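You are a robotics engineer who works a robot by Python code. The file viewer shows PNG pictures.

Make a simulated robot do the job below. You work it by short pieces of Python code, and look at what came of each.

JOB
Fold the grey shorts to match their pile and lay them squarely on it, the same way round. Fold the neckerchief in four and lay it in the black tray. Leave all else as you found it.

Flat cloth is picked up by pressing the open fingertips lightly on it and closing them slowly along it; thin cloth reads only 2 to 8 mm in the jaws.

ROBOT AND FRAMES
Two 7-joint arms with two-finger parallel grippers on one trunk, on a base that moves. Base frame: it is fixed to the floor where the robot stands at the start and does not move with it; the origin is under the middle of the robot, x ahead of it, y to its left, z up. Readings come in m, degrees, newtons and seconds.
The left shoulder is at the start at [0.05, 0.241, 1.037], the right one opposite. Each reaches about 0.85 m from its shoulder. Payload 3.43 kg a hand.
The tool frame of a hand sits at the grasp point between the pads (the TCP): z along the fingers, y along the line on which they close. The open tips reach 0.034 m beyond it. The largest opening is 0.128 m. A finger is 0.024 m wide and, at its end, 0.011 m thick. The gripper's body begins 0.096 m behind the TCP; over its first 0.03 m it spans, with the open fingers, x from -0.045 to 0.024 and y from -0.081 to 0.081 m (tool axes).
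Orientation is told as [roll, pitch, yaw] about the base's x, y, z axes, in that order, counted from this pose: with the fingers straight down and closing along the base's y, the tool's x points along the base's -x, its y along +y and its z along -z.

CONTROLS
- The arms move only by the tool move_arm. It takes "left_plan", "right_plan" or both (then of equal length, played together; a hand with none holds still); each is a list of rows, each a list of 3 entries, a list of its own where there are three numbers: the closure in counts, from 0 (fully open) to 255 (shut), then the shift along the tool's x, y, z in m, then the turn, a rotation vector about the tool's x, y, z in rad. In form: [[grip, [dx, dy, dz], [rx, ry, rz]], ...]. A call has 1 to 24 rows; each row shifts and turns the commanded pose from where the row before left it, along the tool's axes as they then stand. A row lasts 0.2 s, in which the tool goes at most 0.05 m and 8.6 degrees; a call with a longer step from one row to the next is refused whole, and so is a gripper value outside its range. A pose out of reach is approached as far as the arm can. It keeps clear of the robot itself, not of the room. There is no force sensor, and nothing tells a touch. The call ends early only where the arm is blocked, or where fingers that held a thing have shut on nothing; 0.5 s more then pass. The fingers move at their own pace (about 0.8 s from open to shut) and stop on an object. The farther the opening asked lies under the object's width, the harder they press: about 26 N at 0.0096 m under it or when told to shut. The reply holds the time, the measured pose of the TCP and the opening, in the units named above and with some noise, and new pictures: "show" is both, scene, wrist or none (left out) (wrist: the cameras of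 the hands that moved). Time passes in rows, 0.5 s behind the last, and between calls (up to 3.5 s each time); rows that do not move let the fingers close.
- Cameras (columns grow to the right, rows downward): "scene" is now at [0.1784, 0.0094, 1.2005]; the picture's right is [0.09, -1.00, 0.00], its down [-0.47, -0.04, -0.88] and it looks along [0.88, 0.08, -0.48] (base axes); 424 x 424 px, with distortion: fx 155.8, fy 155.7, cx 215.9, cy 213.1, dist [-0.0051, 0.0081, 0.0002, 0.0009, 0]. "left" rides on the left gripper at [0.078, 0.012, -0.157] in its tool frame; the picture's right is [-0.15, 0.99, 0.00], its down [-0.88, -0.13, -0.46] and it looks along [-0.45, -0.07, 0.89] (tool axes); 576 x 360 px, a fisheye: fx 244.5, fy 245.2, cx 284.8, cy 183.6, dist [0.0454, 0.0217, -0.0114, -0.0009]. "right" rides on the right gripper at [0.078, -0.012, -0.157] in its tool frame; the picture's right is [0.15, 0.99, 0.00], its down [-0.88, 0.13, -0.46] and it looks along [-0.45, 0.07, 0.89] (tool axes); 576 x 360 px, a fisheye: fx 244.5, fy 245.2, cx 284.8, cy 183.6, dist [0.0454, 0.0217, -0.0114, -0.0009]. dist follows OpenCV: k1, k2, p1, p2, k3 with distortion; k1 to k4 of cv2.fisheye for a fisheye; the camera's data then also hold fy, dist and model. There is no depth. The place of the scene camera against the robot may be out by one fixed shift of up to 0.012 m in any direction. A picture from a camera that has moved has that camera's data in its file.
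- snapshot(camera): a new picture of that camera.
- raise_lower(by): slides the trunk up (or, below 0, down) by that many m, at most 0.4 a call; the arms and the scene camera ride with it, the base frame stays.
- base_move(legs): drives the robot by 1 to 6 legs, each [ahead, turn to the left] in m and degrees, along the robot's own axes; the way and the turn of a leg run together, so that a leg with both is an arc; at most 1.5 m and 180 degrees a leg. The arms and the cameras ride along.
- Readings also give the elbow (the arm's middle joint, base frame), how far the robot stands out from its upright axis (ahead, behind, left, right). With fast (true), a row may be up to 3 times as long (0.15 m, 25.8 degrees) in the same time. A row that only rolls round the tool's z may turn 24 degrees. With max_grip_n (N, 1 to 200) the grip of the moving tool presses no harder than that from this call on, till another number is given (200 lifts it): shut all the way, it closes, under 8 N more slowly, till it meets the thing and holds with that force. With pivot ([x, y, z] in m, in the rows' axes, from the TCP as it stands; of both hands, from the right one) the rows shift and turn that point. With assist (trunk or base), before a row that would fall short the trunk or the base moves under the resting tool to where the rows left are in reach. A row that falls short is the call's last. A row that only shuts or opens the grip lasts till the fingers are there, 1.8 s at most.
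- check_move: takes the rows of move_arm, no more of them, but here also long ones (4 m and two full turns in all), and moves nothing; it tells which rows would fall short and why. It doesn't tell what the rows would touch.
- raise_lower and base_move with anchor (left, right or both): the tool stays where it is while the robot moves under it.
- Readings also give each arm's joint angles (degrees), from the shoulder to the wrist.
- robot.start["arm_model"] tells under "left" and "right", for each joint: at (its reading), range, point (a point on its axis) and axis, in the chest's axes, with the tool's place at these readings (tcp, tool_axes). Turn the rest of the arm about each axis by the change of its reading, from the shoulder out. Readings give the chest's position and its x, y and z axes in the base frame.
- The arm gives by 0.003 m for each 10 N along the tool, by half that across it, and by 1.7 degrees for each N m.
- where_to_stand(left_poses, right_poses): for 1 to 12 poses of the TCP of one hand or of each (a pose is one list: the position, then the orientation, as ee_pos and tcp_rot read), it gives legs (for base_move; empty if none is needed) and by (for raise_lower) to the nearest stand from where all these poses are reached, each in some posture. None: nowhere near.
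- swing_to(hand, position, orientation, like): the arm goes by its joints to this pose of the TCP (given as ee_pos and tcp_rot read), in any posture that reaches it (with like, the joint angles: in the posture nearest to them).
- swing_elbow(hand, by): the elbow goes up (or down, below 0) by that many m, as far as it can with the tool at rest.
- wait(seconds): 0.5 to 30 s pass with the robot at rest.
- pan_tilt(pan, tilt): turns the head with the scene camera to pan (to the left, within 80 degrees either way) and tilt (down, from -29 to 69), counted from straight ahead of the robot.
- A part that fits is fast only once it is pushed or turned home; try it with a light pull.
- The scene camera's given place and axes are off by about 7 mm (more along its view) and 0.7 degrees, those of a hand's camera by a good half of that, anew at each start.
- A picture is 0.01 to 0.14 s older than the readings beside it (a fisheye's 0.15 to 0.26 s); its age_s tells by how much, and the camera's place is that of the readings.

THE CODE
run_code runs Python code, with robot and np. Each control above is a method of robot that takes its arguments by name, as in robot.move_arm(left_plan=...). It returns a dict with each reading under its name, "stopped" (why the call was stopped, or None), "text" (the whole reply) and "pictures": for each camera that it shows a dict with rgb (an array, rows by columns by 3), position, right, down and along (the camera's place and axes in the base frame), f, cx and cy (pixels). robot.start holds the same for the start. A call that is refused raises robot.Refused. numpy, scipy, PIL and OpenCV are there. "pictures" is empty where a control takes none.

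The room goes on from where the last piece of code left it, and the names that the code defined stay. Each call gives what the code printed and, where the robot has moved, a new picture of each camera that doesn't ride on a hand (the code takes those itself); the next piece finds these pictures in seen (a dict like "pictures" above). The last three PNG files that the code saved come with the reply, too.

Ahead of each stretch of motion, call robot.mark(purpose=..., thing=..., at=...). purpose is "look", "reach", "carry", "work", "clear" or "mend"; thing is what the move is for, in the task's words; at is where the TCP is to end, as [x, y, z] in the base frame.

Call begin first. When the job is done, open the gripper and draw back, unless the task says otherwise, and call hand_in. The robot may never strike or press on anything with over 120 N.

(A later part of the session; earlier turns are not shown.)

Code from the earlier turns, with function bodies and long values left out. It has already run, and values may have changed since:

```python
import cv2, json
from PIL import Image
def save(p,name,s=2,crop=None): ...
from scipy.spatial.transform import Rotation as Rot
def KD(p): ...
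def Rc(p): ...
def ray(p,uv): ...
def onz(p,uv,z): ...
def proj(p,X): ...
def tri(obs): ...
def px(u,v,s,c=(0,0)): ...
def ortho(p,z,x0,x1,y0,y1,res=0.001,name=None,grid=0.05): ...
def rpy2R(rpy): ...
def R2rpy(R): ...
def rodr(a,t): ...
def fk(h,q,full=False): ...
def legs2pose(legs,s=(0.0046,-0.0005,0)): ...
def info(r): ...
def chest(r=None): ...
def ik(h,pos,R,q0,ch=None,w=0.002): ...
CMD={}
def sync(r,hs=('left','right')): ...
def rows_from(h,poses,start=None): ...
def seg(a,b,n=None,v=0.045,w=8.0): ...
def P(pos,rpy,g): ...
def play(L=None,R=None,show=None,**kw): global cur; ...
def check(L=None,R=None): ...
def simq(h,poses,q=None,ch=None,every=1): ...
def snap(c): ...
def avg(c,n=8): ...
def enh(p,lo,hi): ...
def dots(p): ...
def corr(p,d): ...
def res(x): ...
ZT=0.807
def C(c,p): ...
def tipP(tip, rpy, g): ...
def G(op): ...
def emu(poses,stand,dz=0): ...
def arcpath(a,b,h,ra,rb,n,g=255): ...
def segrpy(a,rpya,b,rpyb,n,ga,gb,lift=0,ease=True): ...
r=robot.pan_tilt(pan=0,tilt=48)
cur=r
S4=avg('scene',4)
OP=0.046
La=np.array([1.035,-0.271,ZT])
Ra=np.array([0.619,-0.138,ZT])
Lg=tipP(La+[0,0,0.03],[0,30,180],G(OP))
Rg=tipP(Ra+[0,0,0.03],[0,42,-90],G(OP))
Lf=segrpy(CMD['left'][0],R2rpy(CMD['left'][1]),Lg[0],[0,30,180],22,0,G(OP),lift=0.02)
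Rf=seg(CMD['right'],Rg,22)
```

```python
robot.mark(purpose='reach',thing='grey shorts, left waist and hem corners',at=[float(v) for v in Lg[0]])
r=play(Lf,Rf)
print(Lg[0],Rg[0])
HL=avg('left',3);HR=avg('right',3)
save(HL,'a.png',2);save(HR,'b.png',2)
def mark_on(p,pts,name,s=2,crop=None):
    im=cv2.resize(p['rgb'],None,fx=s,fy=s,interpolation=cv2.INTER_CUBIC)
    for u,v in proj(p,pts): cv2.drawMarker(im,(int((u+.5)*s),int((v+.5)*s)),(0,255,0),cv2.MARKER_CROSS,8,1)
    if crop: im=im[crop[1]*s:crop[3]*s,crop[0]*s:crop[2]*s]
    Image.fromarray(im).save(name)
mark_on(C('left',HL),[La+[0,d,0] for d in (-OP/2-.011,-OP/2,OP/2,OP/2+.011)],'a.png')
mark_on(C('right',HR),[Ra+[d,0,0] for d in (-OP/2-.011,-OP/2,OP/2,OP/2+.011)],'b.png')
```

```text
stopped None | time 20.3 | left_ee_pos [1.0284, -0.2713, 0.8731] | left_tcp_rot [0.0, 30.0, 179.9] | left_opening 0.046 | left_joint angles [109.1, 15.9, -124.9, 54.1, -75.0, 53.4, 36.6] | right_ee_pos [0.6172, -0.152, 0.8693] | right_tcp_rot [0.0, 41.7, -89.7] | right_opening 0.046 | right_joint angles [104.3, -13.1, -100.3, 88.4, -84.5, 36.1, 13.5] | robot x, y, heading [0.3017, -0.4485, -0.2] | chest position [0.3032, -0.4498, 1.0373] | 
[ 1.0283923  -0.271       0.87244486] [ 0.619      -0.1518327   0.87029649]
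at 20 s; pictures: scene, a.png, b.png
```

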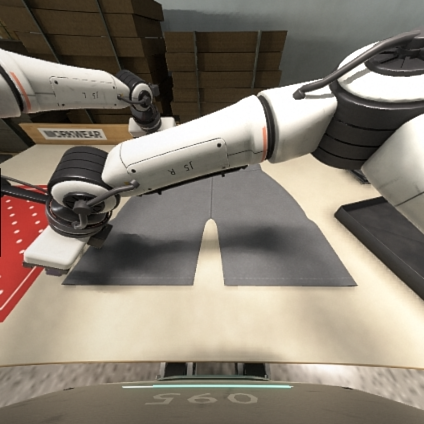

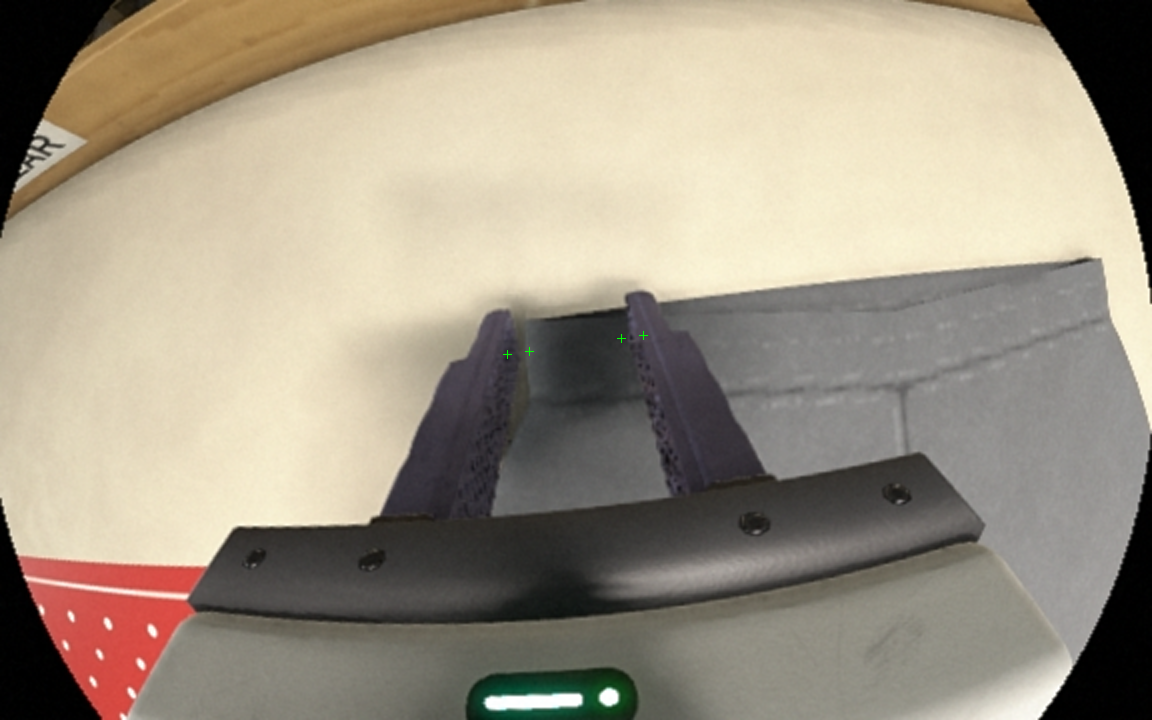

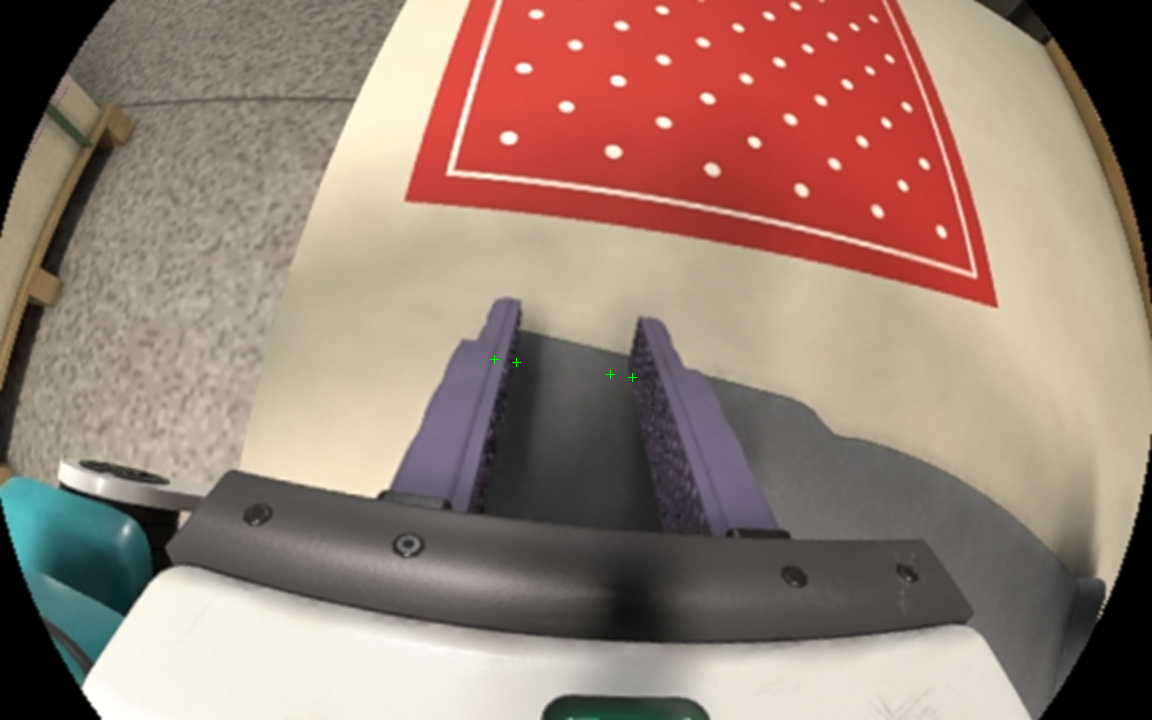

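```python
def toolpts(h,pts,r=None):
    r=r or cur;return np.array(r[h+'_ee_pos'])+np.array(pts)@rpy2R(r[h+'_tcp_rot']).T
tp=[[x,y,0.034] for x in (0.012,-0.012) for y in (-0.023,0.023)]
for h,p in (('left',HL),('right',HR)):
    print(h,'raw',(proj(p,toolpts(h,tp))*2+.5).round(0).tolist(),'corr',(proj(C(h,p),toolpts(h,tp))*2+.5).round(0).tolist())
mark_on(enh(HL,0,180),toolpts('left',tp),'a.png',6,(210,125,370,225))
mark_on(enh(HR,0,180),toolpts('right',tp),'b.png',6,(210,125,370,225))
```

```text
left raw [[513.0, 306.0], [623.0, 290.0], [523.0, 357.0], [629.0, 343.0]] corr [[508.0, 293.0], [618.0, 278.0], [519.0, 345.0], [624.0, 331.0]]
right raw [[519.0, 294.0], [628.0, 309.0], [513.0, 346.0], [618.0, 360.0]] corr [[517.0, 291.0], [628.0, 306.0], [511.0, 344.0], [617.0, 358.0]]
at 20 s; pictures: a.png, b.png
```

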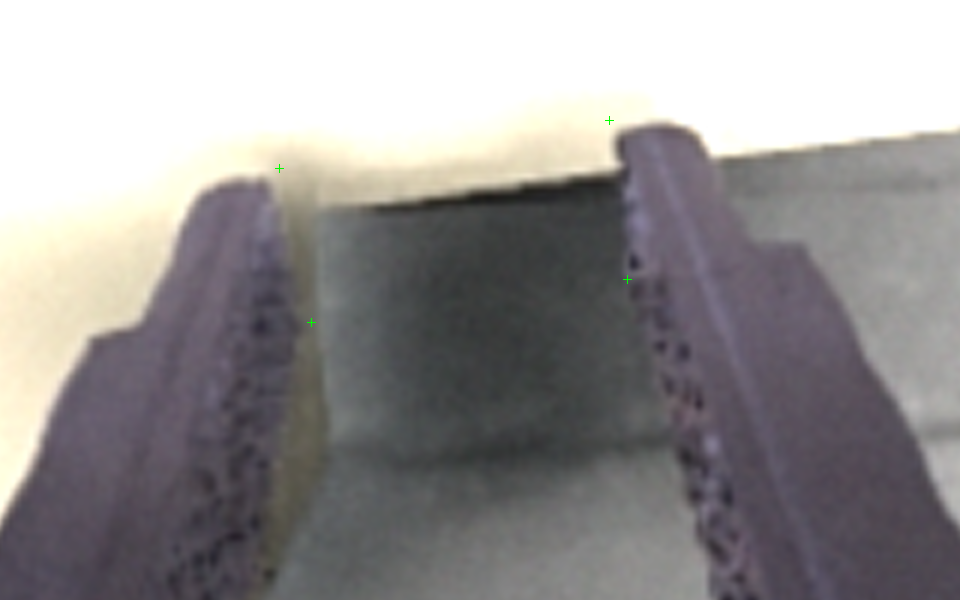

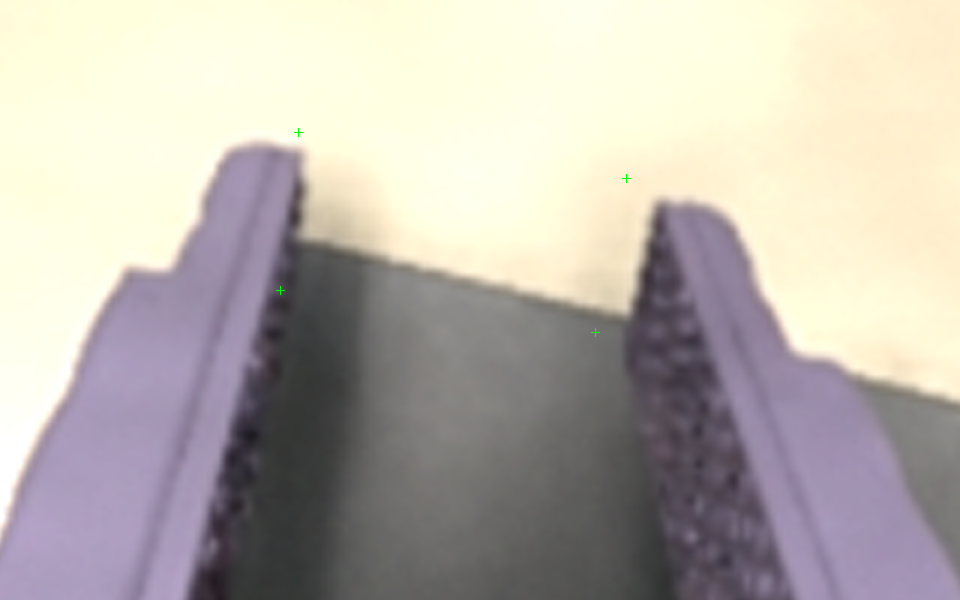

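```python
La=np.array([1.031,-0.279,ZT]);Ra=np.array([0.620,-0.137,ZT])
def err(r=None):
    r=r or cur
    for h in ('left','right'): print('   ',h,'meas-cmd mm',((np.array(r[h+'_ee_pos'])-CMD[h][0])*1000).round(1),'rot',np.degrees(Rot.from_matrix(rpy2R(r[h+'_tcp_rot'])@CMD[h][1].T).as_rotvec()).round(1),'open',r[h+'_opening'])
err()
robot.mark(purpose='reach',thing='grey shorts, left waist and hem corners',at=[float(v) for v in tipP(La,[0,30,180],0)[0]])
r=play([tipP(La+[0,0,d],[0,30,180],G(OP)) for d in (0.015,0.005,-0.001)],[tipP(Ra+[0,0,d],[0,42,-90],G(OP)) for d in (0.015,0.005,-0.001)])
err()
save(snap('left'),'a.png',4,(170,100,410,260));save(snap('right'),'b.png',4,(170,100,410,260))
```

```text
left meas-cmd mm [ 0.  -0.3  0.7] rot [-0.   0.  -0.1] open 0.046
    right meas-cmd mm [-1.8 -0.2 -1. ] rot [-0.3 -0.   0.3] open 0.046
stopped None | time 21.3 | left_ee_pos [1.0243, -0.2792, 0.8422] | left_tcp_rot [0.0, 30.1, 179.7] | left_opening 0.046 | left_joint angles [107.1, 15.5, -126.4, 56.3, -77.4, 50.1, 40.3] | right_ee_pos [0.6188, -0.1514, 0.8382] | right_tcp_rot [0.2, 41.8, -89.5] | right_opening 0.046 | right_joint angles [101.6, -14.0, -103.8, 88.0, -88.0, 33.0, 14.8] | robot x, y, heading [0.3017, -0.4485, -0.2] | chest position [0.3032, -0.4496, 1.0372] | 
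    left meas-cmd mm [-0.1 -0.2  0.8] rot [-0.  -0.1 -0.3] open 0.046
    right meas-cmd mm [-1.2 -0.6 -1.1] rot [-0.2 -0.1  0.4] open 0.046
at 21 s; pictures: scene, a.png, b.png
```

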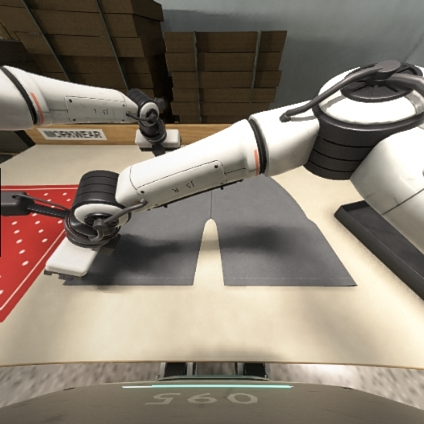

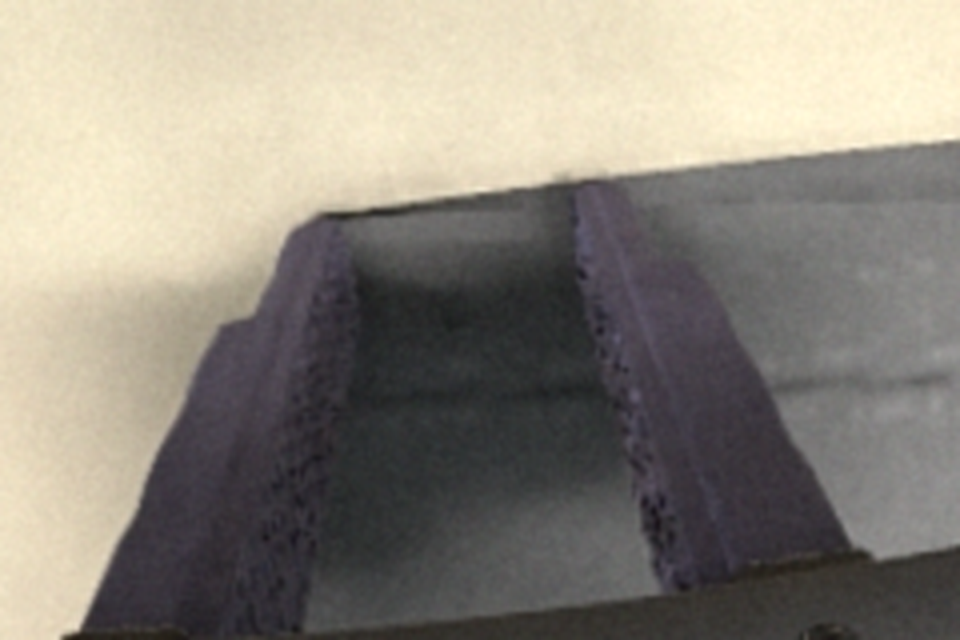

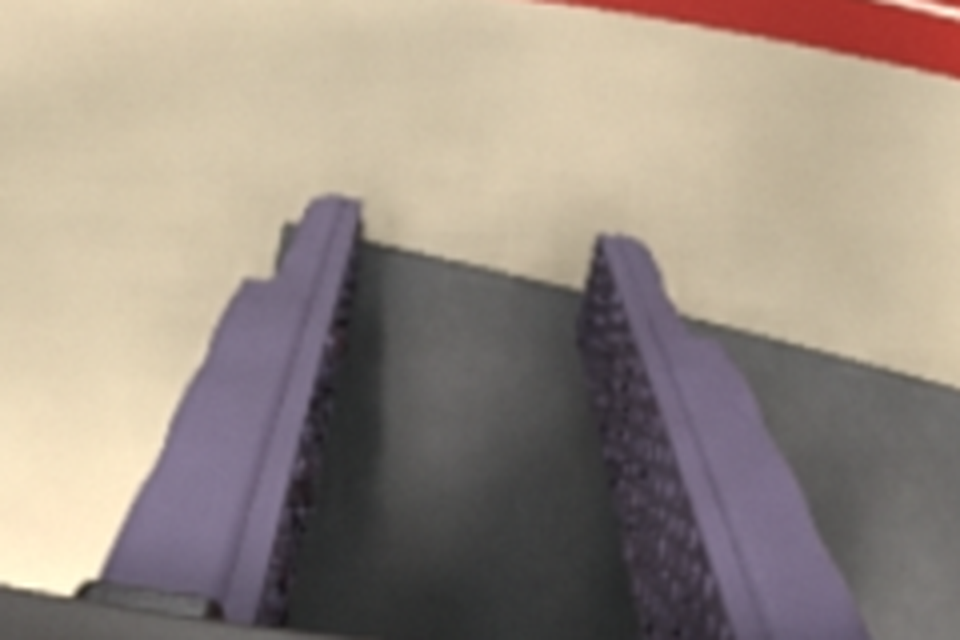

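```python
def ez(h): return cur[h+'_ee_pos'][2]-CMD[h][0][2]
def press(base,step=0.003,thr=0.0012,n=5):
    todo=list(base)
    for i in range(n):
        pl={h:[[CMD[h][0]-[0,0,step],CMD[h][1],CMD[h][2]]] for h in todo}
        play(pl.get('left'),pl.get('right'));err()
        todo=[h for h in todo if ez(h)-base[h]<thr]
        if not todo: break
press({'left':0.0008,'right':-0.0011},step=0.0035,n=3)
for h in ('left','right'): print(h,toolpts(h,[[-0.012,0,0.034]]).round(4))
save(snap('left'),'a.png',4,(170,100,410,260));save(snap('right'),'b.png',4,(170,100,410,260))
```

```text
stopped None | time 21.8 | left_ee_pos [1.0244, -0.2793, 0.8395] | left_tcp_rot [0.0, 30.1, 179.7] | left_opening 0.046 | left_joint angles [106.8, 15.5, -126.5, 56.3, -77.6, 49.7, 40.4] | right_ee_pos [0.6188, -0.1514, 0.8361] | right_tcp_rot [0.2, 41.9, -89.5] | right_opening 0.046 | right_joint angles [101.4, -14.0, -104.1, 87.9, -88.3, 32.7, 15.0] | robot x, y, heading [0.3017, -0.4485, -0.2] | chest position [0.3029, -0.4497, 1.0373] | 
    left meas-cmd mm [ 0.  -0.3  1.6] rot [-0.  -0.1 -0.3] open 0.046
    right meas-cmd mm [-1.2 -0.6  0.3] rot [-0.1 -0.1  0.4] open 0.046
stopped None | time 22.1 | left_ee_pos [1.0244, -0.2793, 0.8389] | left_tcp_rot [0.0, 30.3, 179.7] | left_opening 0.046 | left_joint angles [106.7, 15.5, -126.6, 56.3, -77.7, 49.5, 40.6] | right_ee_pos [0.6186, -0.1515, 0.8361] | right_tcp_rot [0.2, 41.9, -89.5] | right_opening 0.046 | right_joint angles [101.4, -14.0, -104.1, 87.9, -88.3, 32.7, 15.0] | robot x, y, heading [0.3017, -0.4484, -0.2] | chest position [0.3026, -0.4497, 1.0373] | 
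    left meas-cmd mm [ 0.  -0.3  4.5] rot [-0.  -0.3 -0.3] open 0.046
    right meas-cmd mm [-1.4 -0.7  0.3] rot [-0.1 -0.1  0.4] open 0.046
left [[ 1.0312 -0.2793  0.8035]]
right [[ 0.6186 -0.1377  0.8028]]
at 22 s; pictures: scene, a.png, b.png
```

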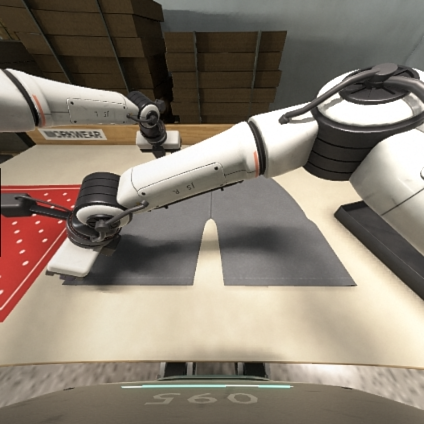

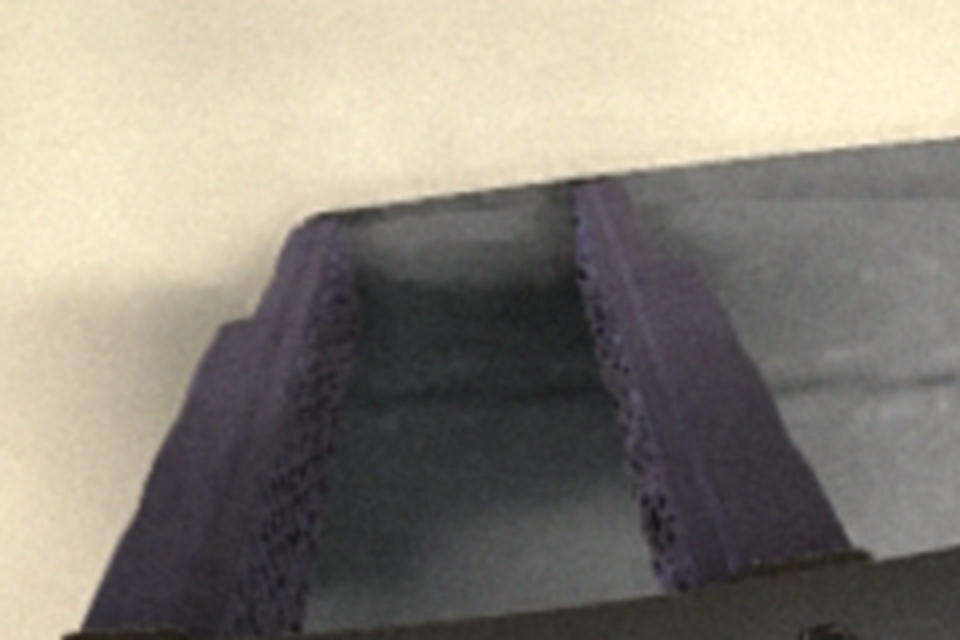

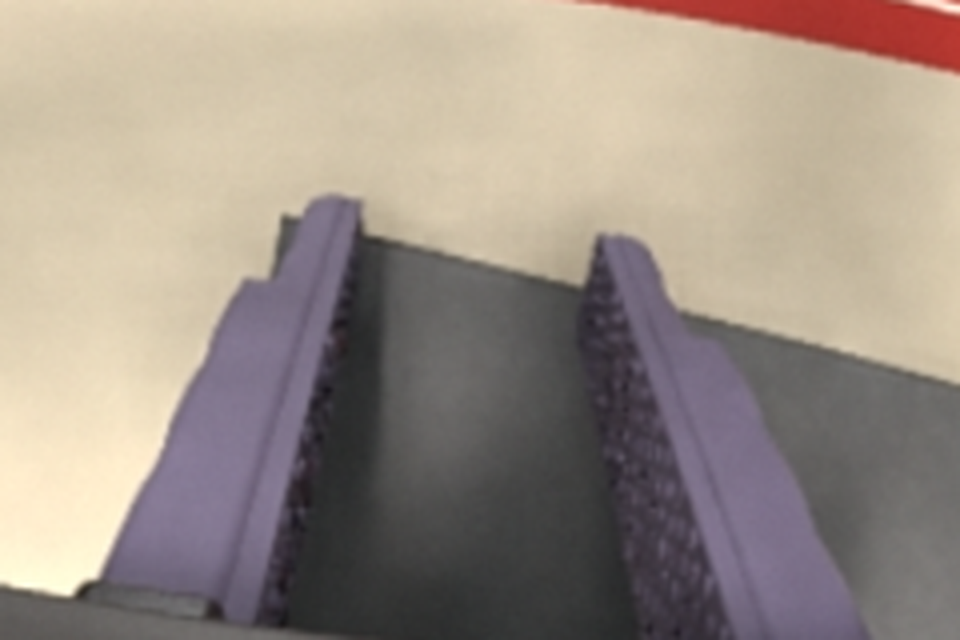

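```python
ZC=0.803
def pinch(h,shift,n=8,dz=0):
    p,R,g=CMD[h];out=[]
    for t in np.arange(1,n+1)/n:
        out.append([p+np.array(shift)*min(1,max(0,t-0.04)/0.9)+[0,0,dz],R,g+(255-g)*t])
    return out+[out[-1]]
robot.mark(purpose='work',thing='grey shorts, pinch the left corners',at=[1.024,-0.299,0.839])
r=play(pinch('left',[0,-0.02,0],dz=0.0015),pinch('right',[0.02,0,0],dz=-0.0007));err()
save(snap('left'),'a.png',4,(170,100,410,260));save(snap('right'),'b.png',4,(170,100,410,260))
```

```text
stopped None | time 24.1 | left_ee_pos [1.024, -0.2982, 0.8392] | left_tcp_rot [0.1, 30.2, -179.7] | left_opening 0.0072 | left_joint angles [106.4, 13.0, -126.3, 55.1, -77.8, 50.4, 42.5] | right_ee_pos [0.6385, -0.1516, 0.8357] | right_tcp_rot [0.0, 41.9, -90.0] | right_opening 0.0068 | right_joint angles [99.4, -13.3, -103.3, 84.6, -85.3, 34.1, 9.1] | robot x, y, heading [0.3017, -0.4485, -0.2] | chest position [0.3025, -0.4497, 1.0372] | 
    left meas-cmd mm [-0.4  0.8  3.3] rot [-0.1 -0.2  0.2] open 0.0072
    right meas-cmd mm [-1.5 -0.8  0.6] rot [-0.1 -0.   0. ] open 0.0068
at 24 s; pictures: scene, a.png, b.png
```

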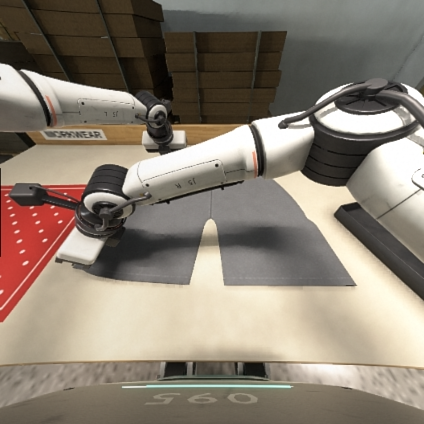

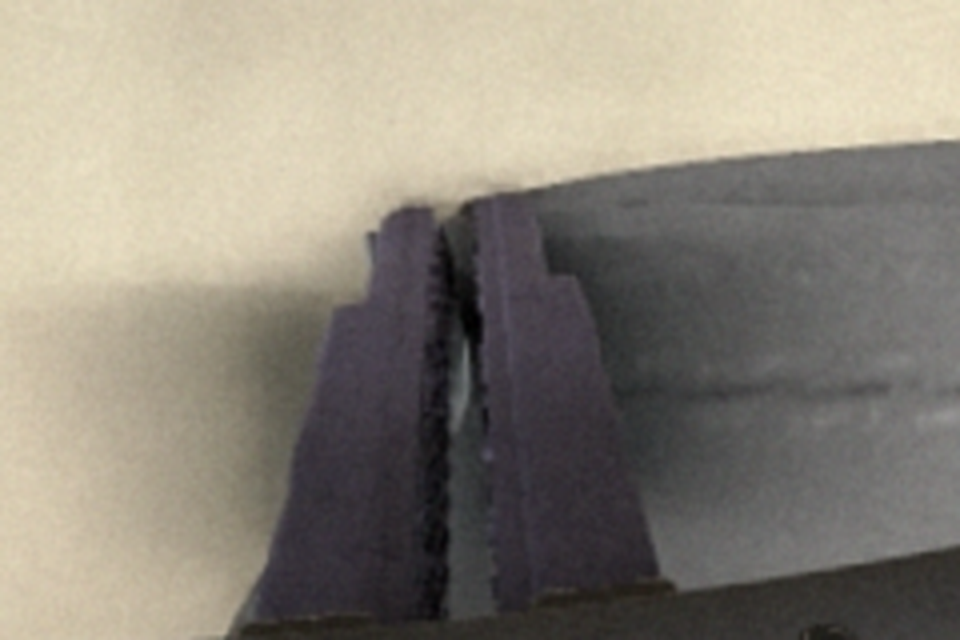

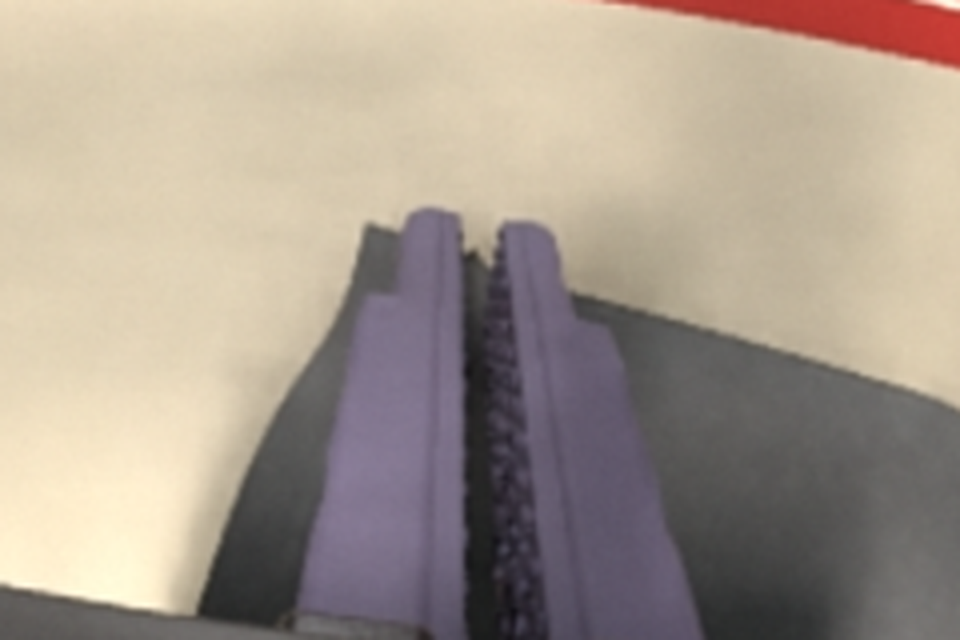

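```python
def foldarc(tip0,tip1,h,rpy0,rpy1,ths,g=255):
    tip0=np.array(tip0,float);tip1=np.array(tip1,float);out=[]
    for th in ths:
        s=(1-np.cos(np.radians(th)))/2;p=tip0+(tip1-tip0)*s;p[2]+=h*np.sin(np.radians(th))
        t=th/180;out.append(tipP(p,np.array(rpy0,float)*(1-t)+np.array(rpy1,float)*t,g))
    return out
L0=[1.031,-0.299,ZC];L1=[1.029,-0.580,ZC+0.012];R0_=[0.640,-0.137,ZC];R1=[0.635,-0.735,ZC+0.012]
ths=np.r_[3,8,np.arange(15,181,7.5)]
Lp=foldarc(L0,L1,0.118,[0,30,180],[0,46,167],ths);Rp=foldarc(R0_,R1,0.245,[0,42,-90],[0,35,-90],ths)
c=check(Lp,Rp)
k=int(np.argmin(abs(ths-112.5)))+1
if 'every row' in c['text']:
    robot.mark(purpose='work',thing='grey shorts, fold lengthwise',at=[float(v) for v in Rp[-1][0]])
    r=play(Lp[:k],Rp[:k]);err()
    save(snap('left'),'a.png',2);save(snap('right'),'b.png',2);save(snap('scene'),'c.png',2.5)
```

```text
every row is in reach
stopped None | time 27.8 | left_ee_pos [1.0168, -0.4911, 0.9538] | left_tcp_rot [0.2, 40.2, 172.1] | left_opening 0.0065 | left_joint angles [111.9, -8.4, -119.2, 42.6, -79.2, 55.0, 45.8] | right_ee_pos [0.6368, -0.5617, 1.0717] | right_tcp_rot [0.0, 37.7, -89.9] | right_opening 0.0065 | right_joint angles [109.9, 56.8, -68.3, 115.2, -47.3, 82.9, -19.5] | robot x, y, heading [0.3017, -0.4484, -0.2] | chest position [0.3033, -0.4493, 1.0374] | 
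    left meas-cmd mm [-0.3  0.4 -0.3] rot [-0.2 -0.2  0.1] open 0.0065
    right meas-cmd mm [ 0.3 -0.  -0.2] rot [0.1 0.  0.1] open 0.0065
at 29 s; pictures: scene, a.png, b.png, c.png
```

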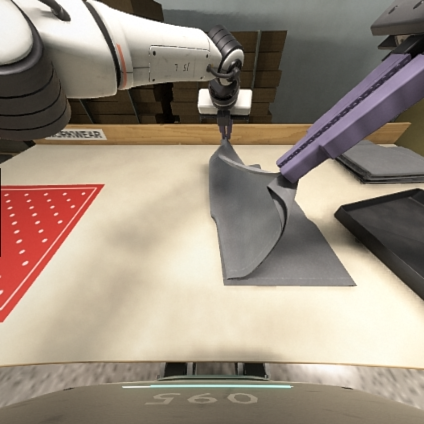

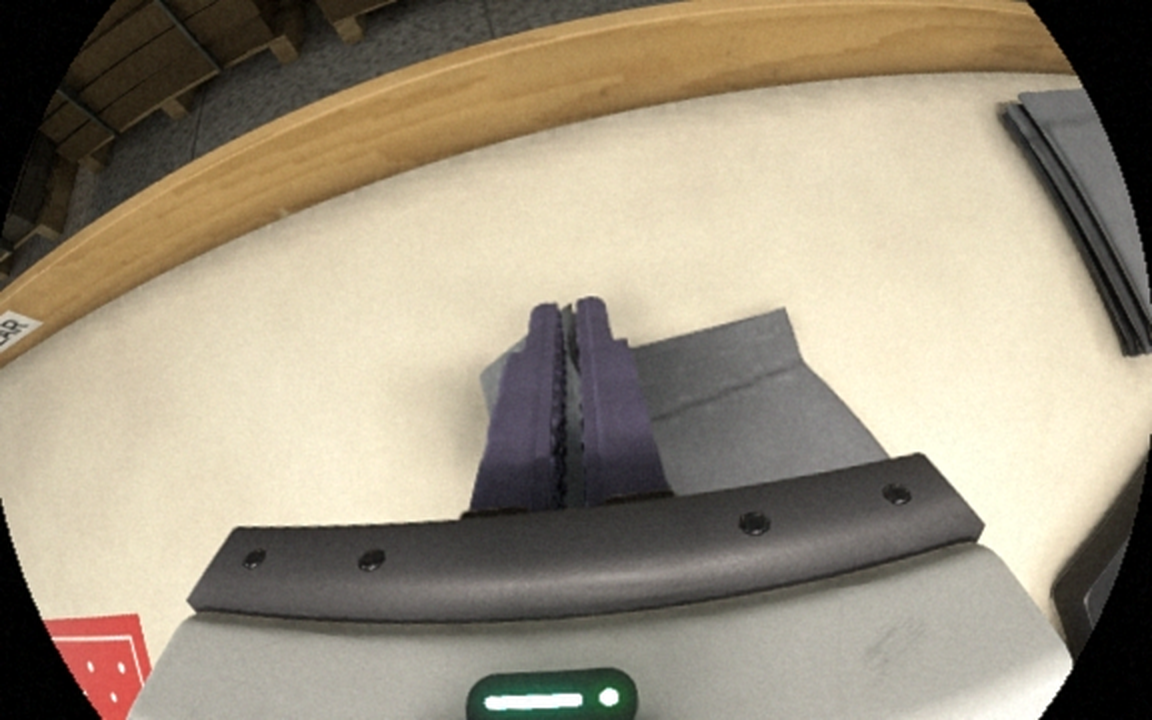

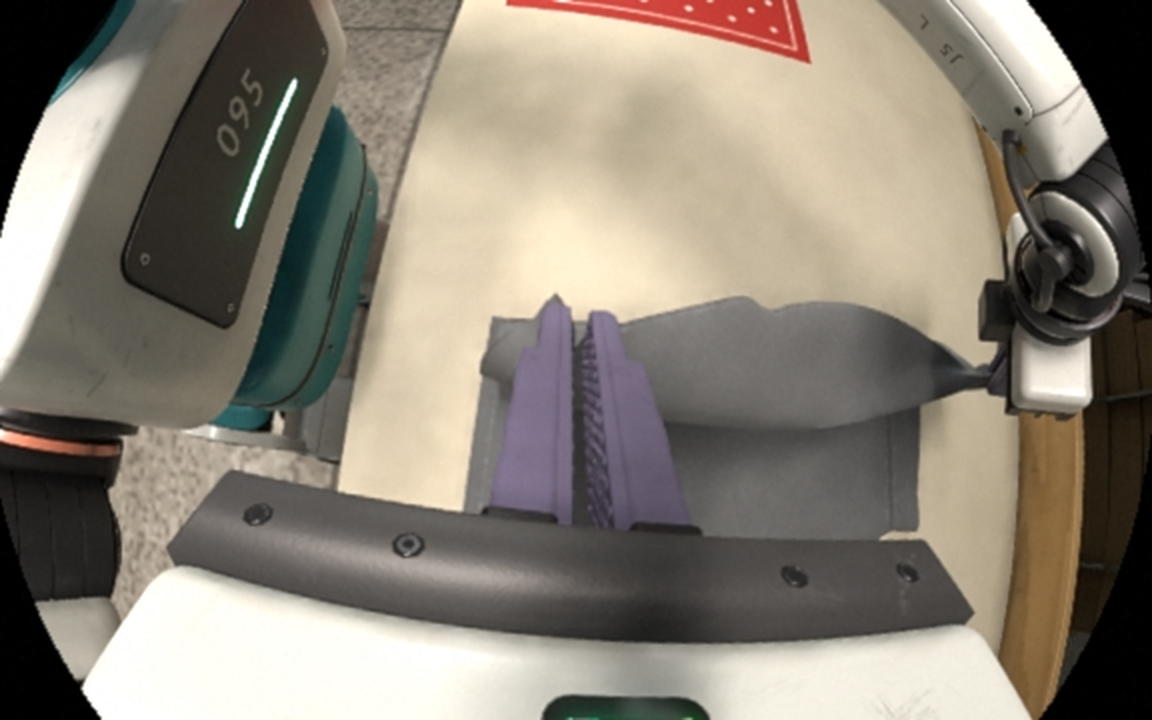

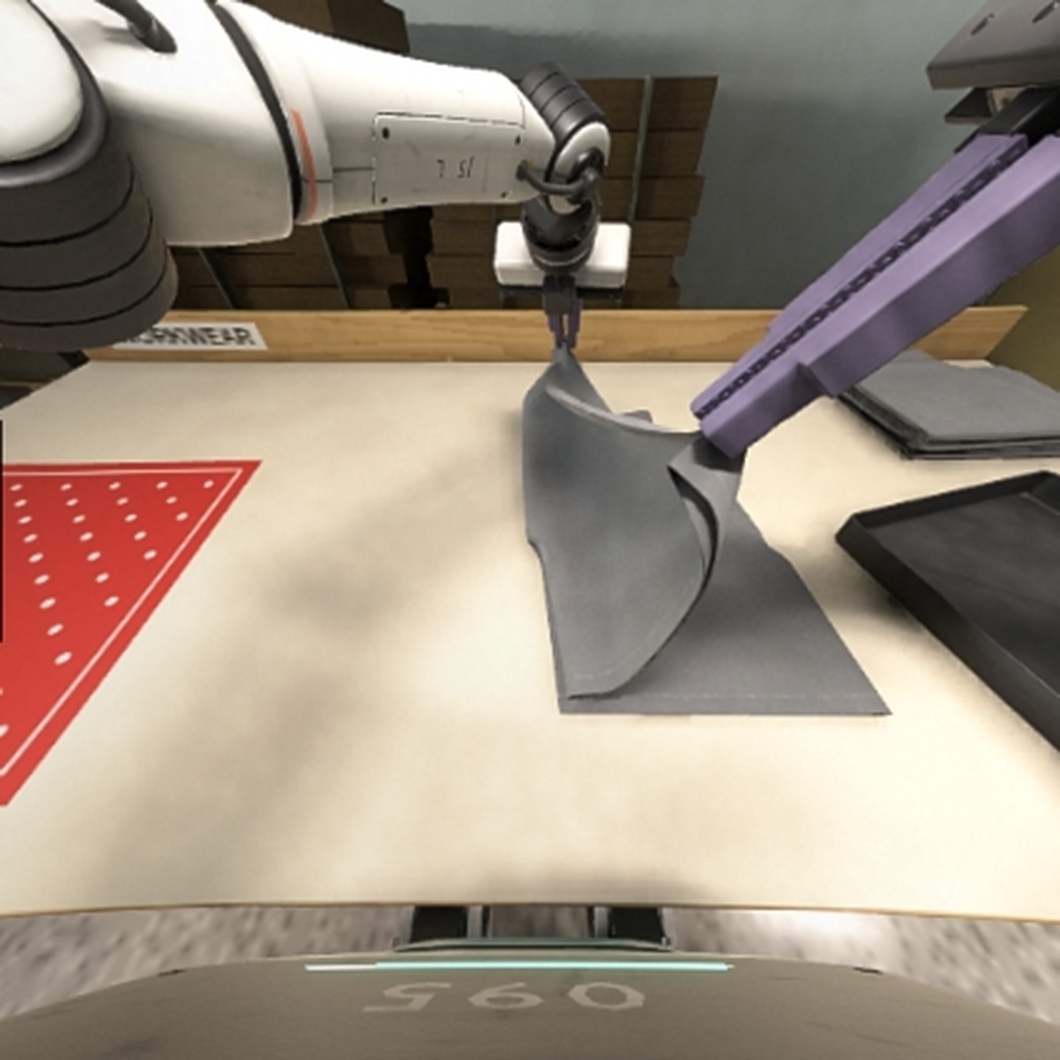

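```python
R1=[0.630,-0.724,ZC+0.014];L1=[1.029,-0.577,ZC+0.014]
Lp=foldarc(L0,L1,0.118,[0,30,180],[0,46,167],ths);Rp=foldarc(R0_,R1,0.235,[0,42,-90],[0,42,-90],ths)
r=play(Lp[k:-1],Rp[k:-1]);err()
HL=snap('left');HR=snap('right');S5=avg('scene',3)
save(HL,'a.png',2);save(HR,'b.png',2);save(S5,'c.png',6,(190,130,400,310))
```

```text
stopped None | time 32.1 | left_ee_pos [1.0129, -0.573, 0.8654] | left_tcp_rot [0.2, 45.7, 167.7] | left_opening 0.0065 | left_joint angles [90.5, -16.0, -93.9, 35.5, -120.0, 54.6, 50.7] | right_ee_pos [0.6308, -0.7357, 0.8807] | right_tcp_rot [0.3, 42.0, -89.8] | right_opening 0.0065 | right_joint angles [82.4, 94.0, -79.2, 118.9, -49.2, 75.5, -69.5] | robot x, y, heading [0.3017, -0.4485, -0.2] | chest position [0.3031, -0.4495, 1.0379] | 
    left meas-cmd mm [-0.7 -0.6  0.6] rot [-0.2 -0.3  0. ] open 0.0065
    right meas-cmd mm [ 0.8 -0.4 -0.2] rot [ 0.  -0.2 -0. ] open 0.0065
at 32 s; pictures: scene, a.png, b.png, c.png
```

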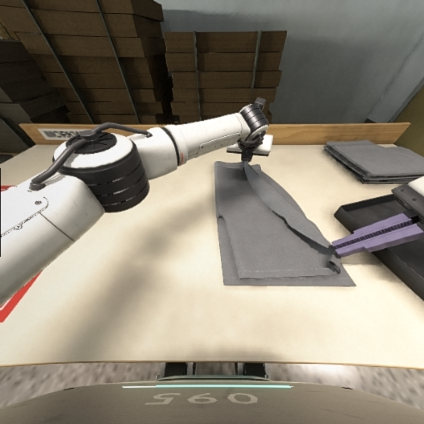

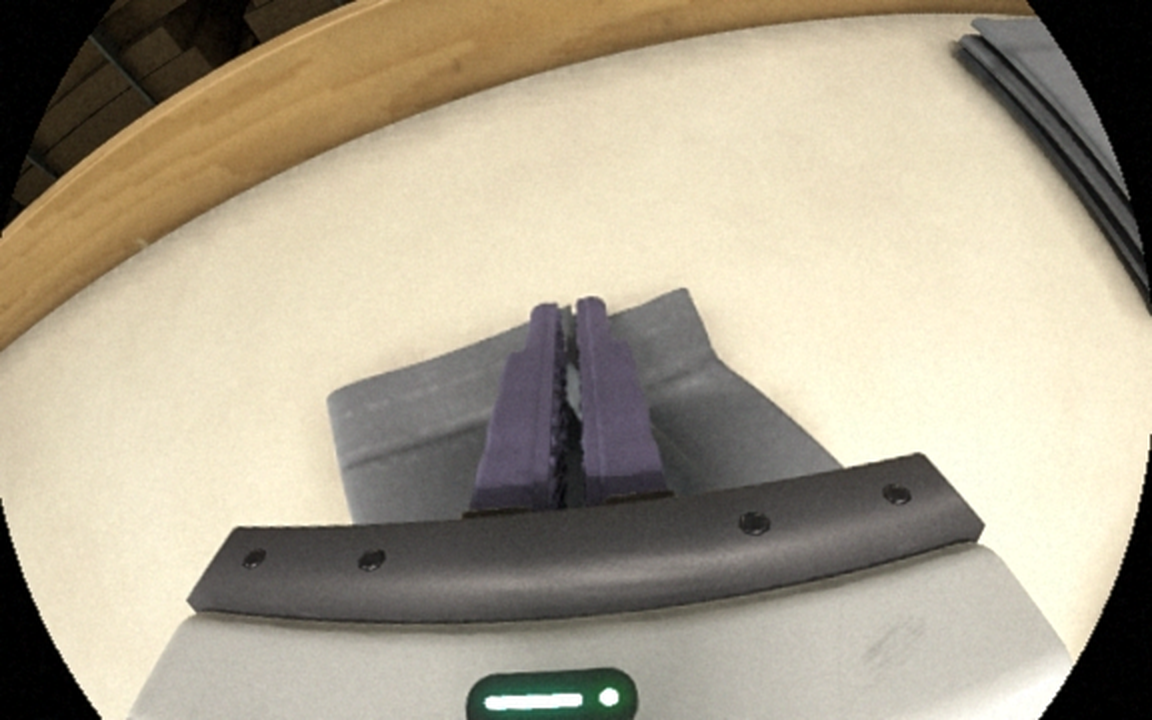

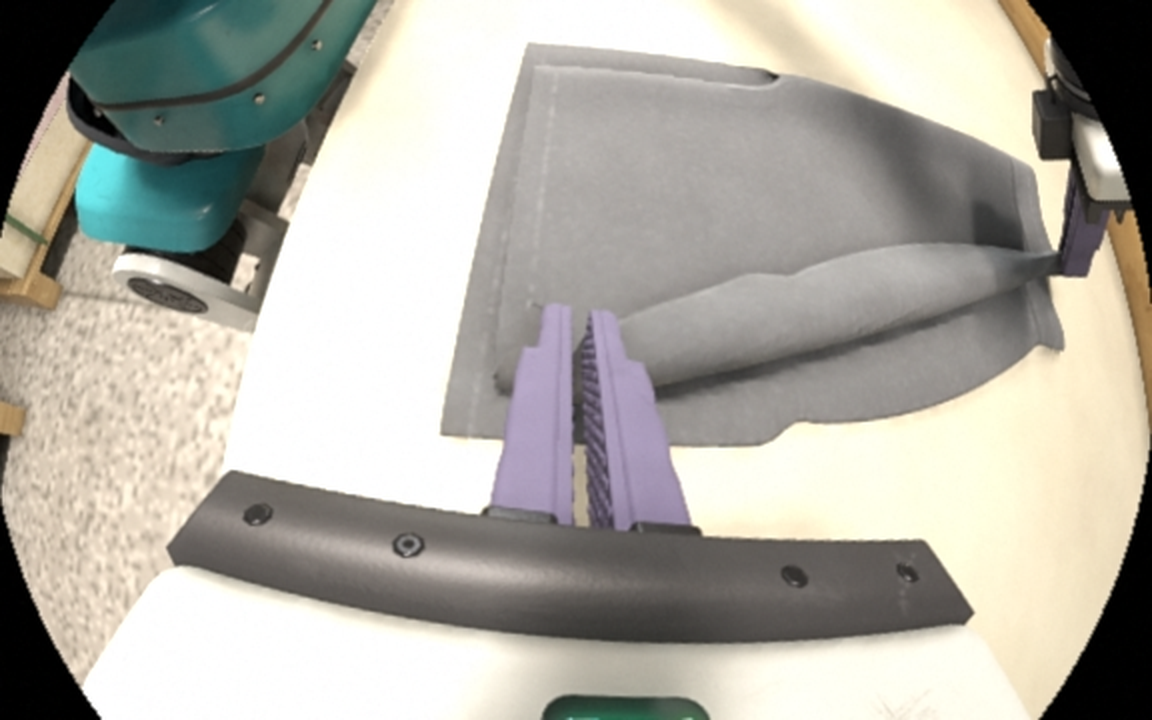

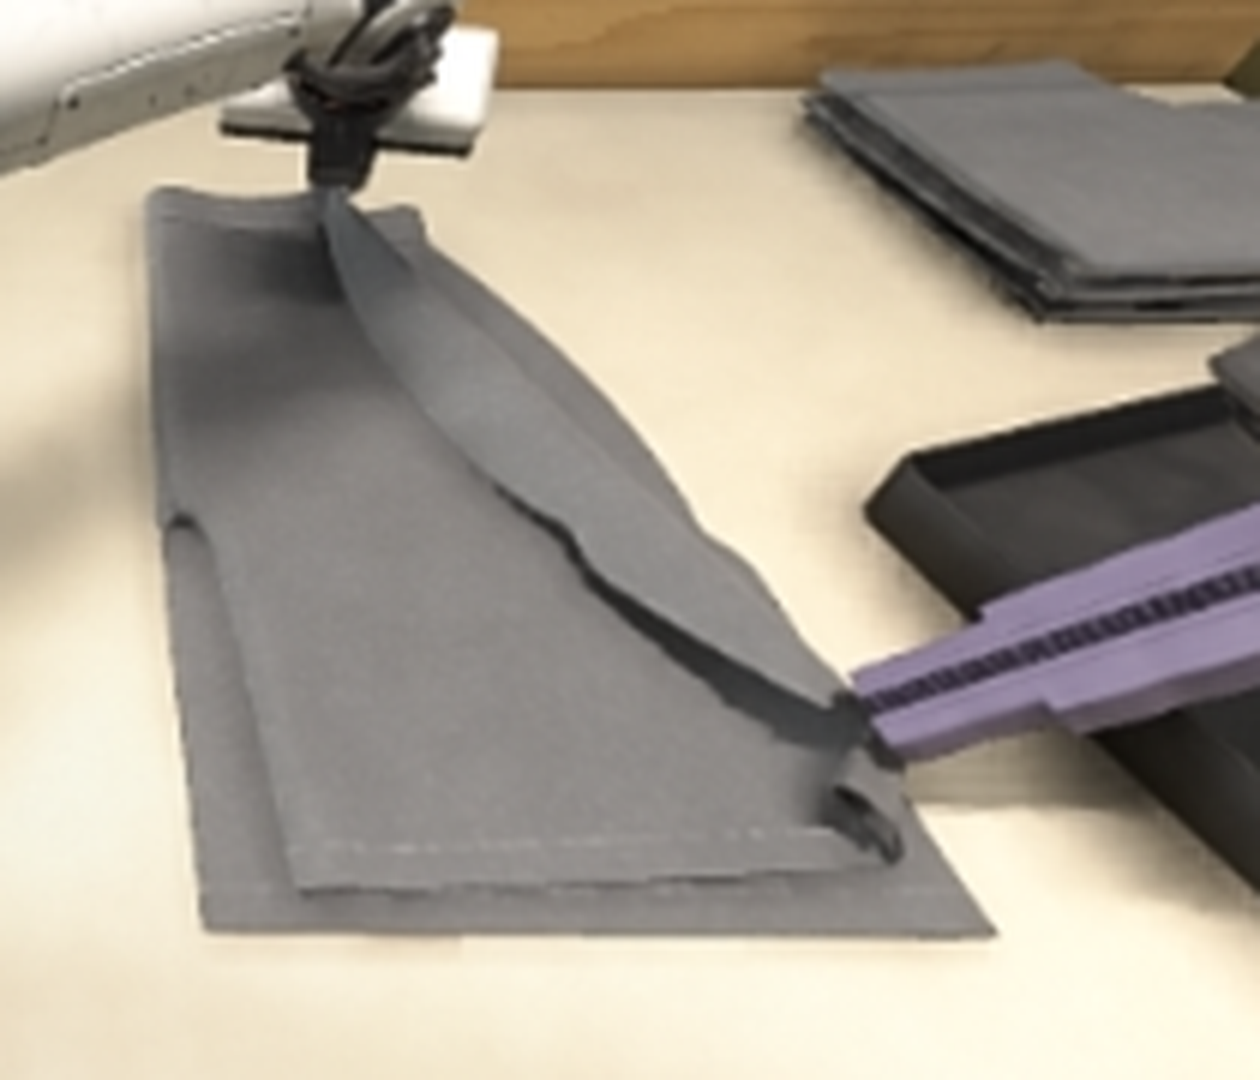

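```python
ortho(enh(C('scene',S5),30,230),ZT+0.003,0.5,1.15,-0.85,-0.3,0.0007,'a.png',0.05)
ortho(enh(HR,30,255),ZT+0.001,0.5,1.15,-0.85,-0.3,0.0007,'b.png',0.05)
ortho(enh(HL,30,255),ZT+0.001,0.95,1.15,-0.75,-0.35,0.0004,'c.png',0.05)
```

```text
at 32 s; pictures: a.png, b.png, c.png
```

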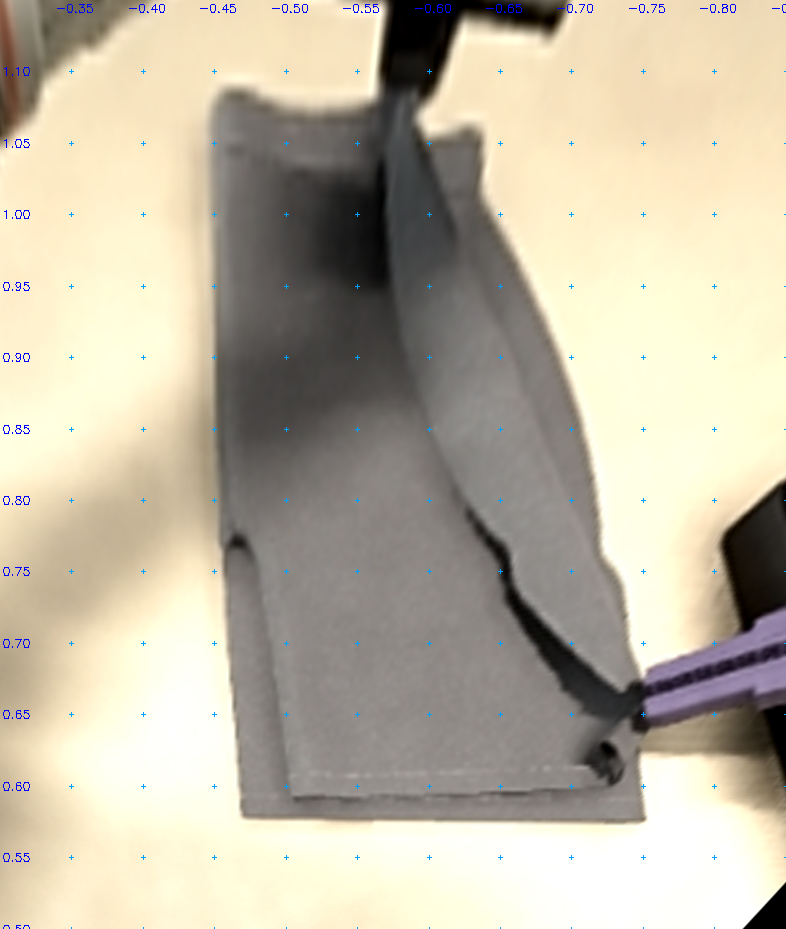

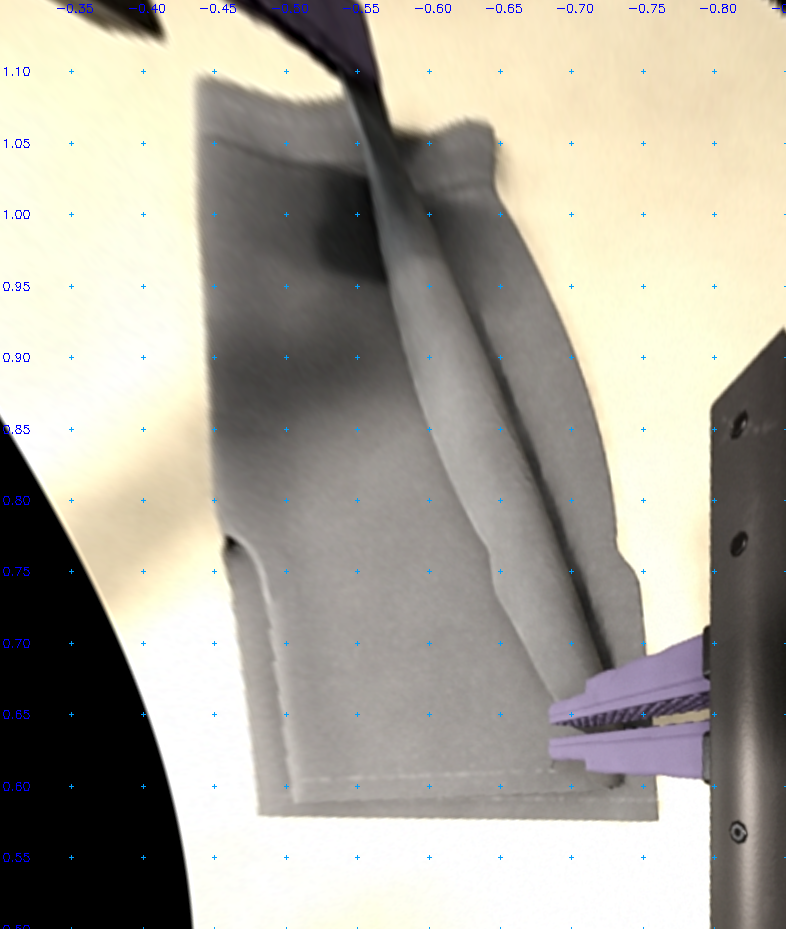

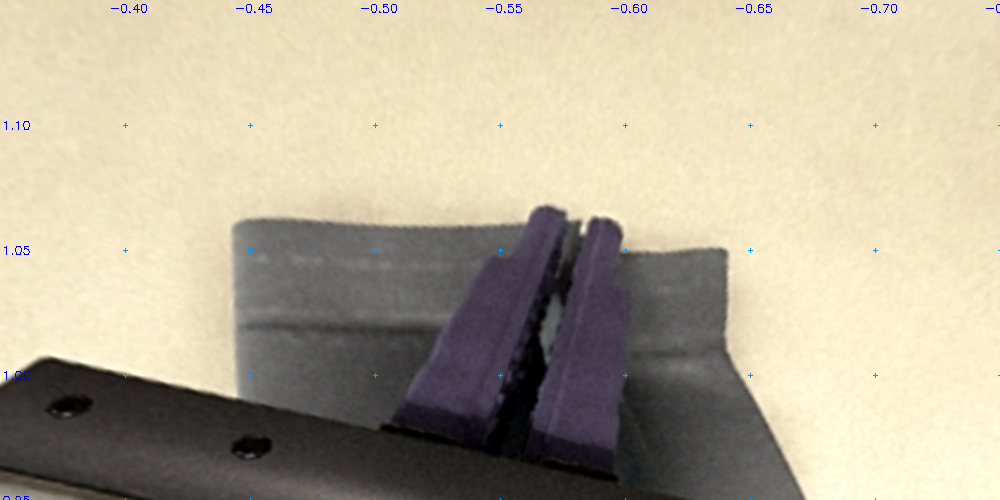

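```python
Lo=foldarc(L0,L1,0.118,[0,30,180],[0,46,167],[165,155,143,131,119,107,97]);Ro=foldarc(R0_,R1,0.245,[0,42,-90],[0,42,-90],[165,155,143,131,119,107,97])
for q in Ro: pass
L1=[1.022,-0.560,ZC+0.016];R1=[0.624,-0.699,ZC+0.022]
t2=[106,116,126,136,146,155,163,170,176,180]
Ln=foldarc(L0,L1,0.108,[0,30,180],[0,46,171],t2);Rn=foldarc(R0_,R1,0.222,[0,42,-90],[0,58,-90],t2)
def dens(start,poses,v=0.045,w=8.0):
    out=[];a=start
    for b in poses: out+=seg(a,b,v=v,w=w);a=b
    return out
def dens2(Ls,Rs,v=0.045,w=8.0):
    oL=[];oR=[];a,b=CMD['left'],CMD['right']
    for l,r_ in zip(Ls,Rs):
        n=max(len(seg(a,l,v=v,w=w)),len(seg(b,r_,v=v,w=w)));oL+=seg(a,l,n);oR+=seg(b,r_,n);a,b=l,r_
    return oL,oR
Lq,Rq=dens2(Lo+Ln,Ro+Rn,v=0.049)
print(len(Lq));c=check(Lq,Rq)
if 'every row' in c['text']:
    robot.mark(purpose='mend',thing='grey shorts, lay the lengthwise fold true',at=[float(v) for v in Rq[-1][0]])
    r=play(Lq,Rq);err()
    HL=snap('left');HR=snap('right');S5=avg('scene',3)
    ortho(enh(C('scene',S5),30,230),ZT+0.003,0.5,1.15,-0.85,-0.3,0.0007,'a.png',0.05)
    save(HR,'b.png',2)
    ortho(enh(HL,30,255),ZT+0.001,0.95,1.15,-0.75,-0.35,0.0004,'c.png',0.05)
```

```text
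23
every row is in reach
stopped None | time 37.3 | left_ee_pos [1.0057, -0.5575, 0.8518] | left_tcp_rot [0.1, 46.2, 170.9] | left_opening 0.0065 | left_joint angles [90.1, -12.2, -96.3, 43.4, -124.0, 56.9, 59.8] | right_ee_pos [0.624, -0.7219, 0.8528] | right_tcp_rot [0.0, 58.0, -89.9] | right_opening 0.0065 | right_joint angles [68.9, 95.7, -81.9, 115.0, -33.4, 67.0, -90.7] | robot x, y, heading [0.3017, -0.4485, -0.2] | chest position [0.303, -0.4496, 1.0376] | 
    left meas-cmd mm [-0.4 -0.   0.5] rot [-0.1 -0.2 -0.2] open 0.0065
    right meas-cmd mm [ 0.  -0.4 -0.4] rot [-0.   0.   0.1] open 0.0065
at 37 s; pictures: scene, a.png, b.png, c.png
```

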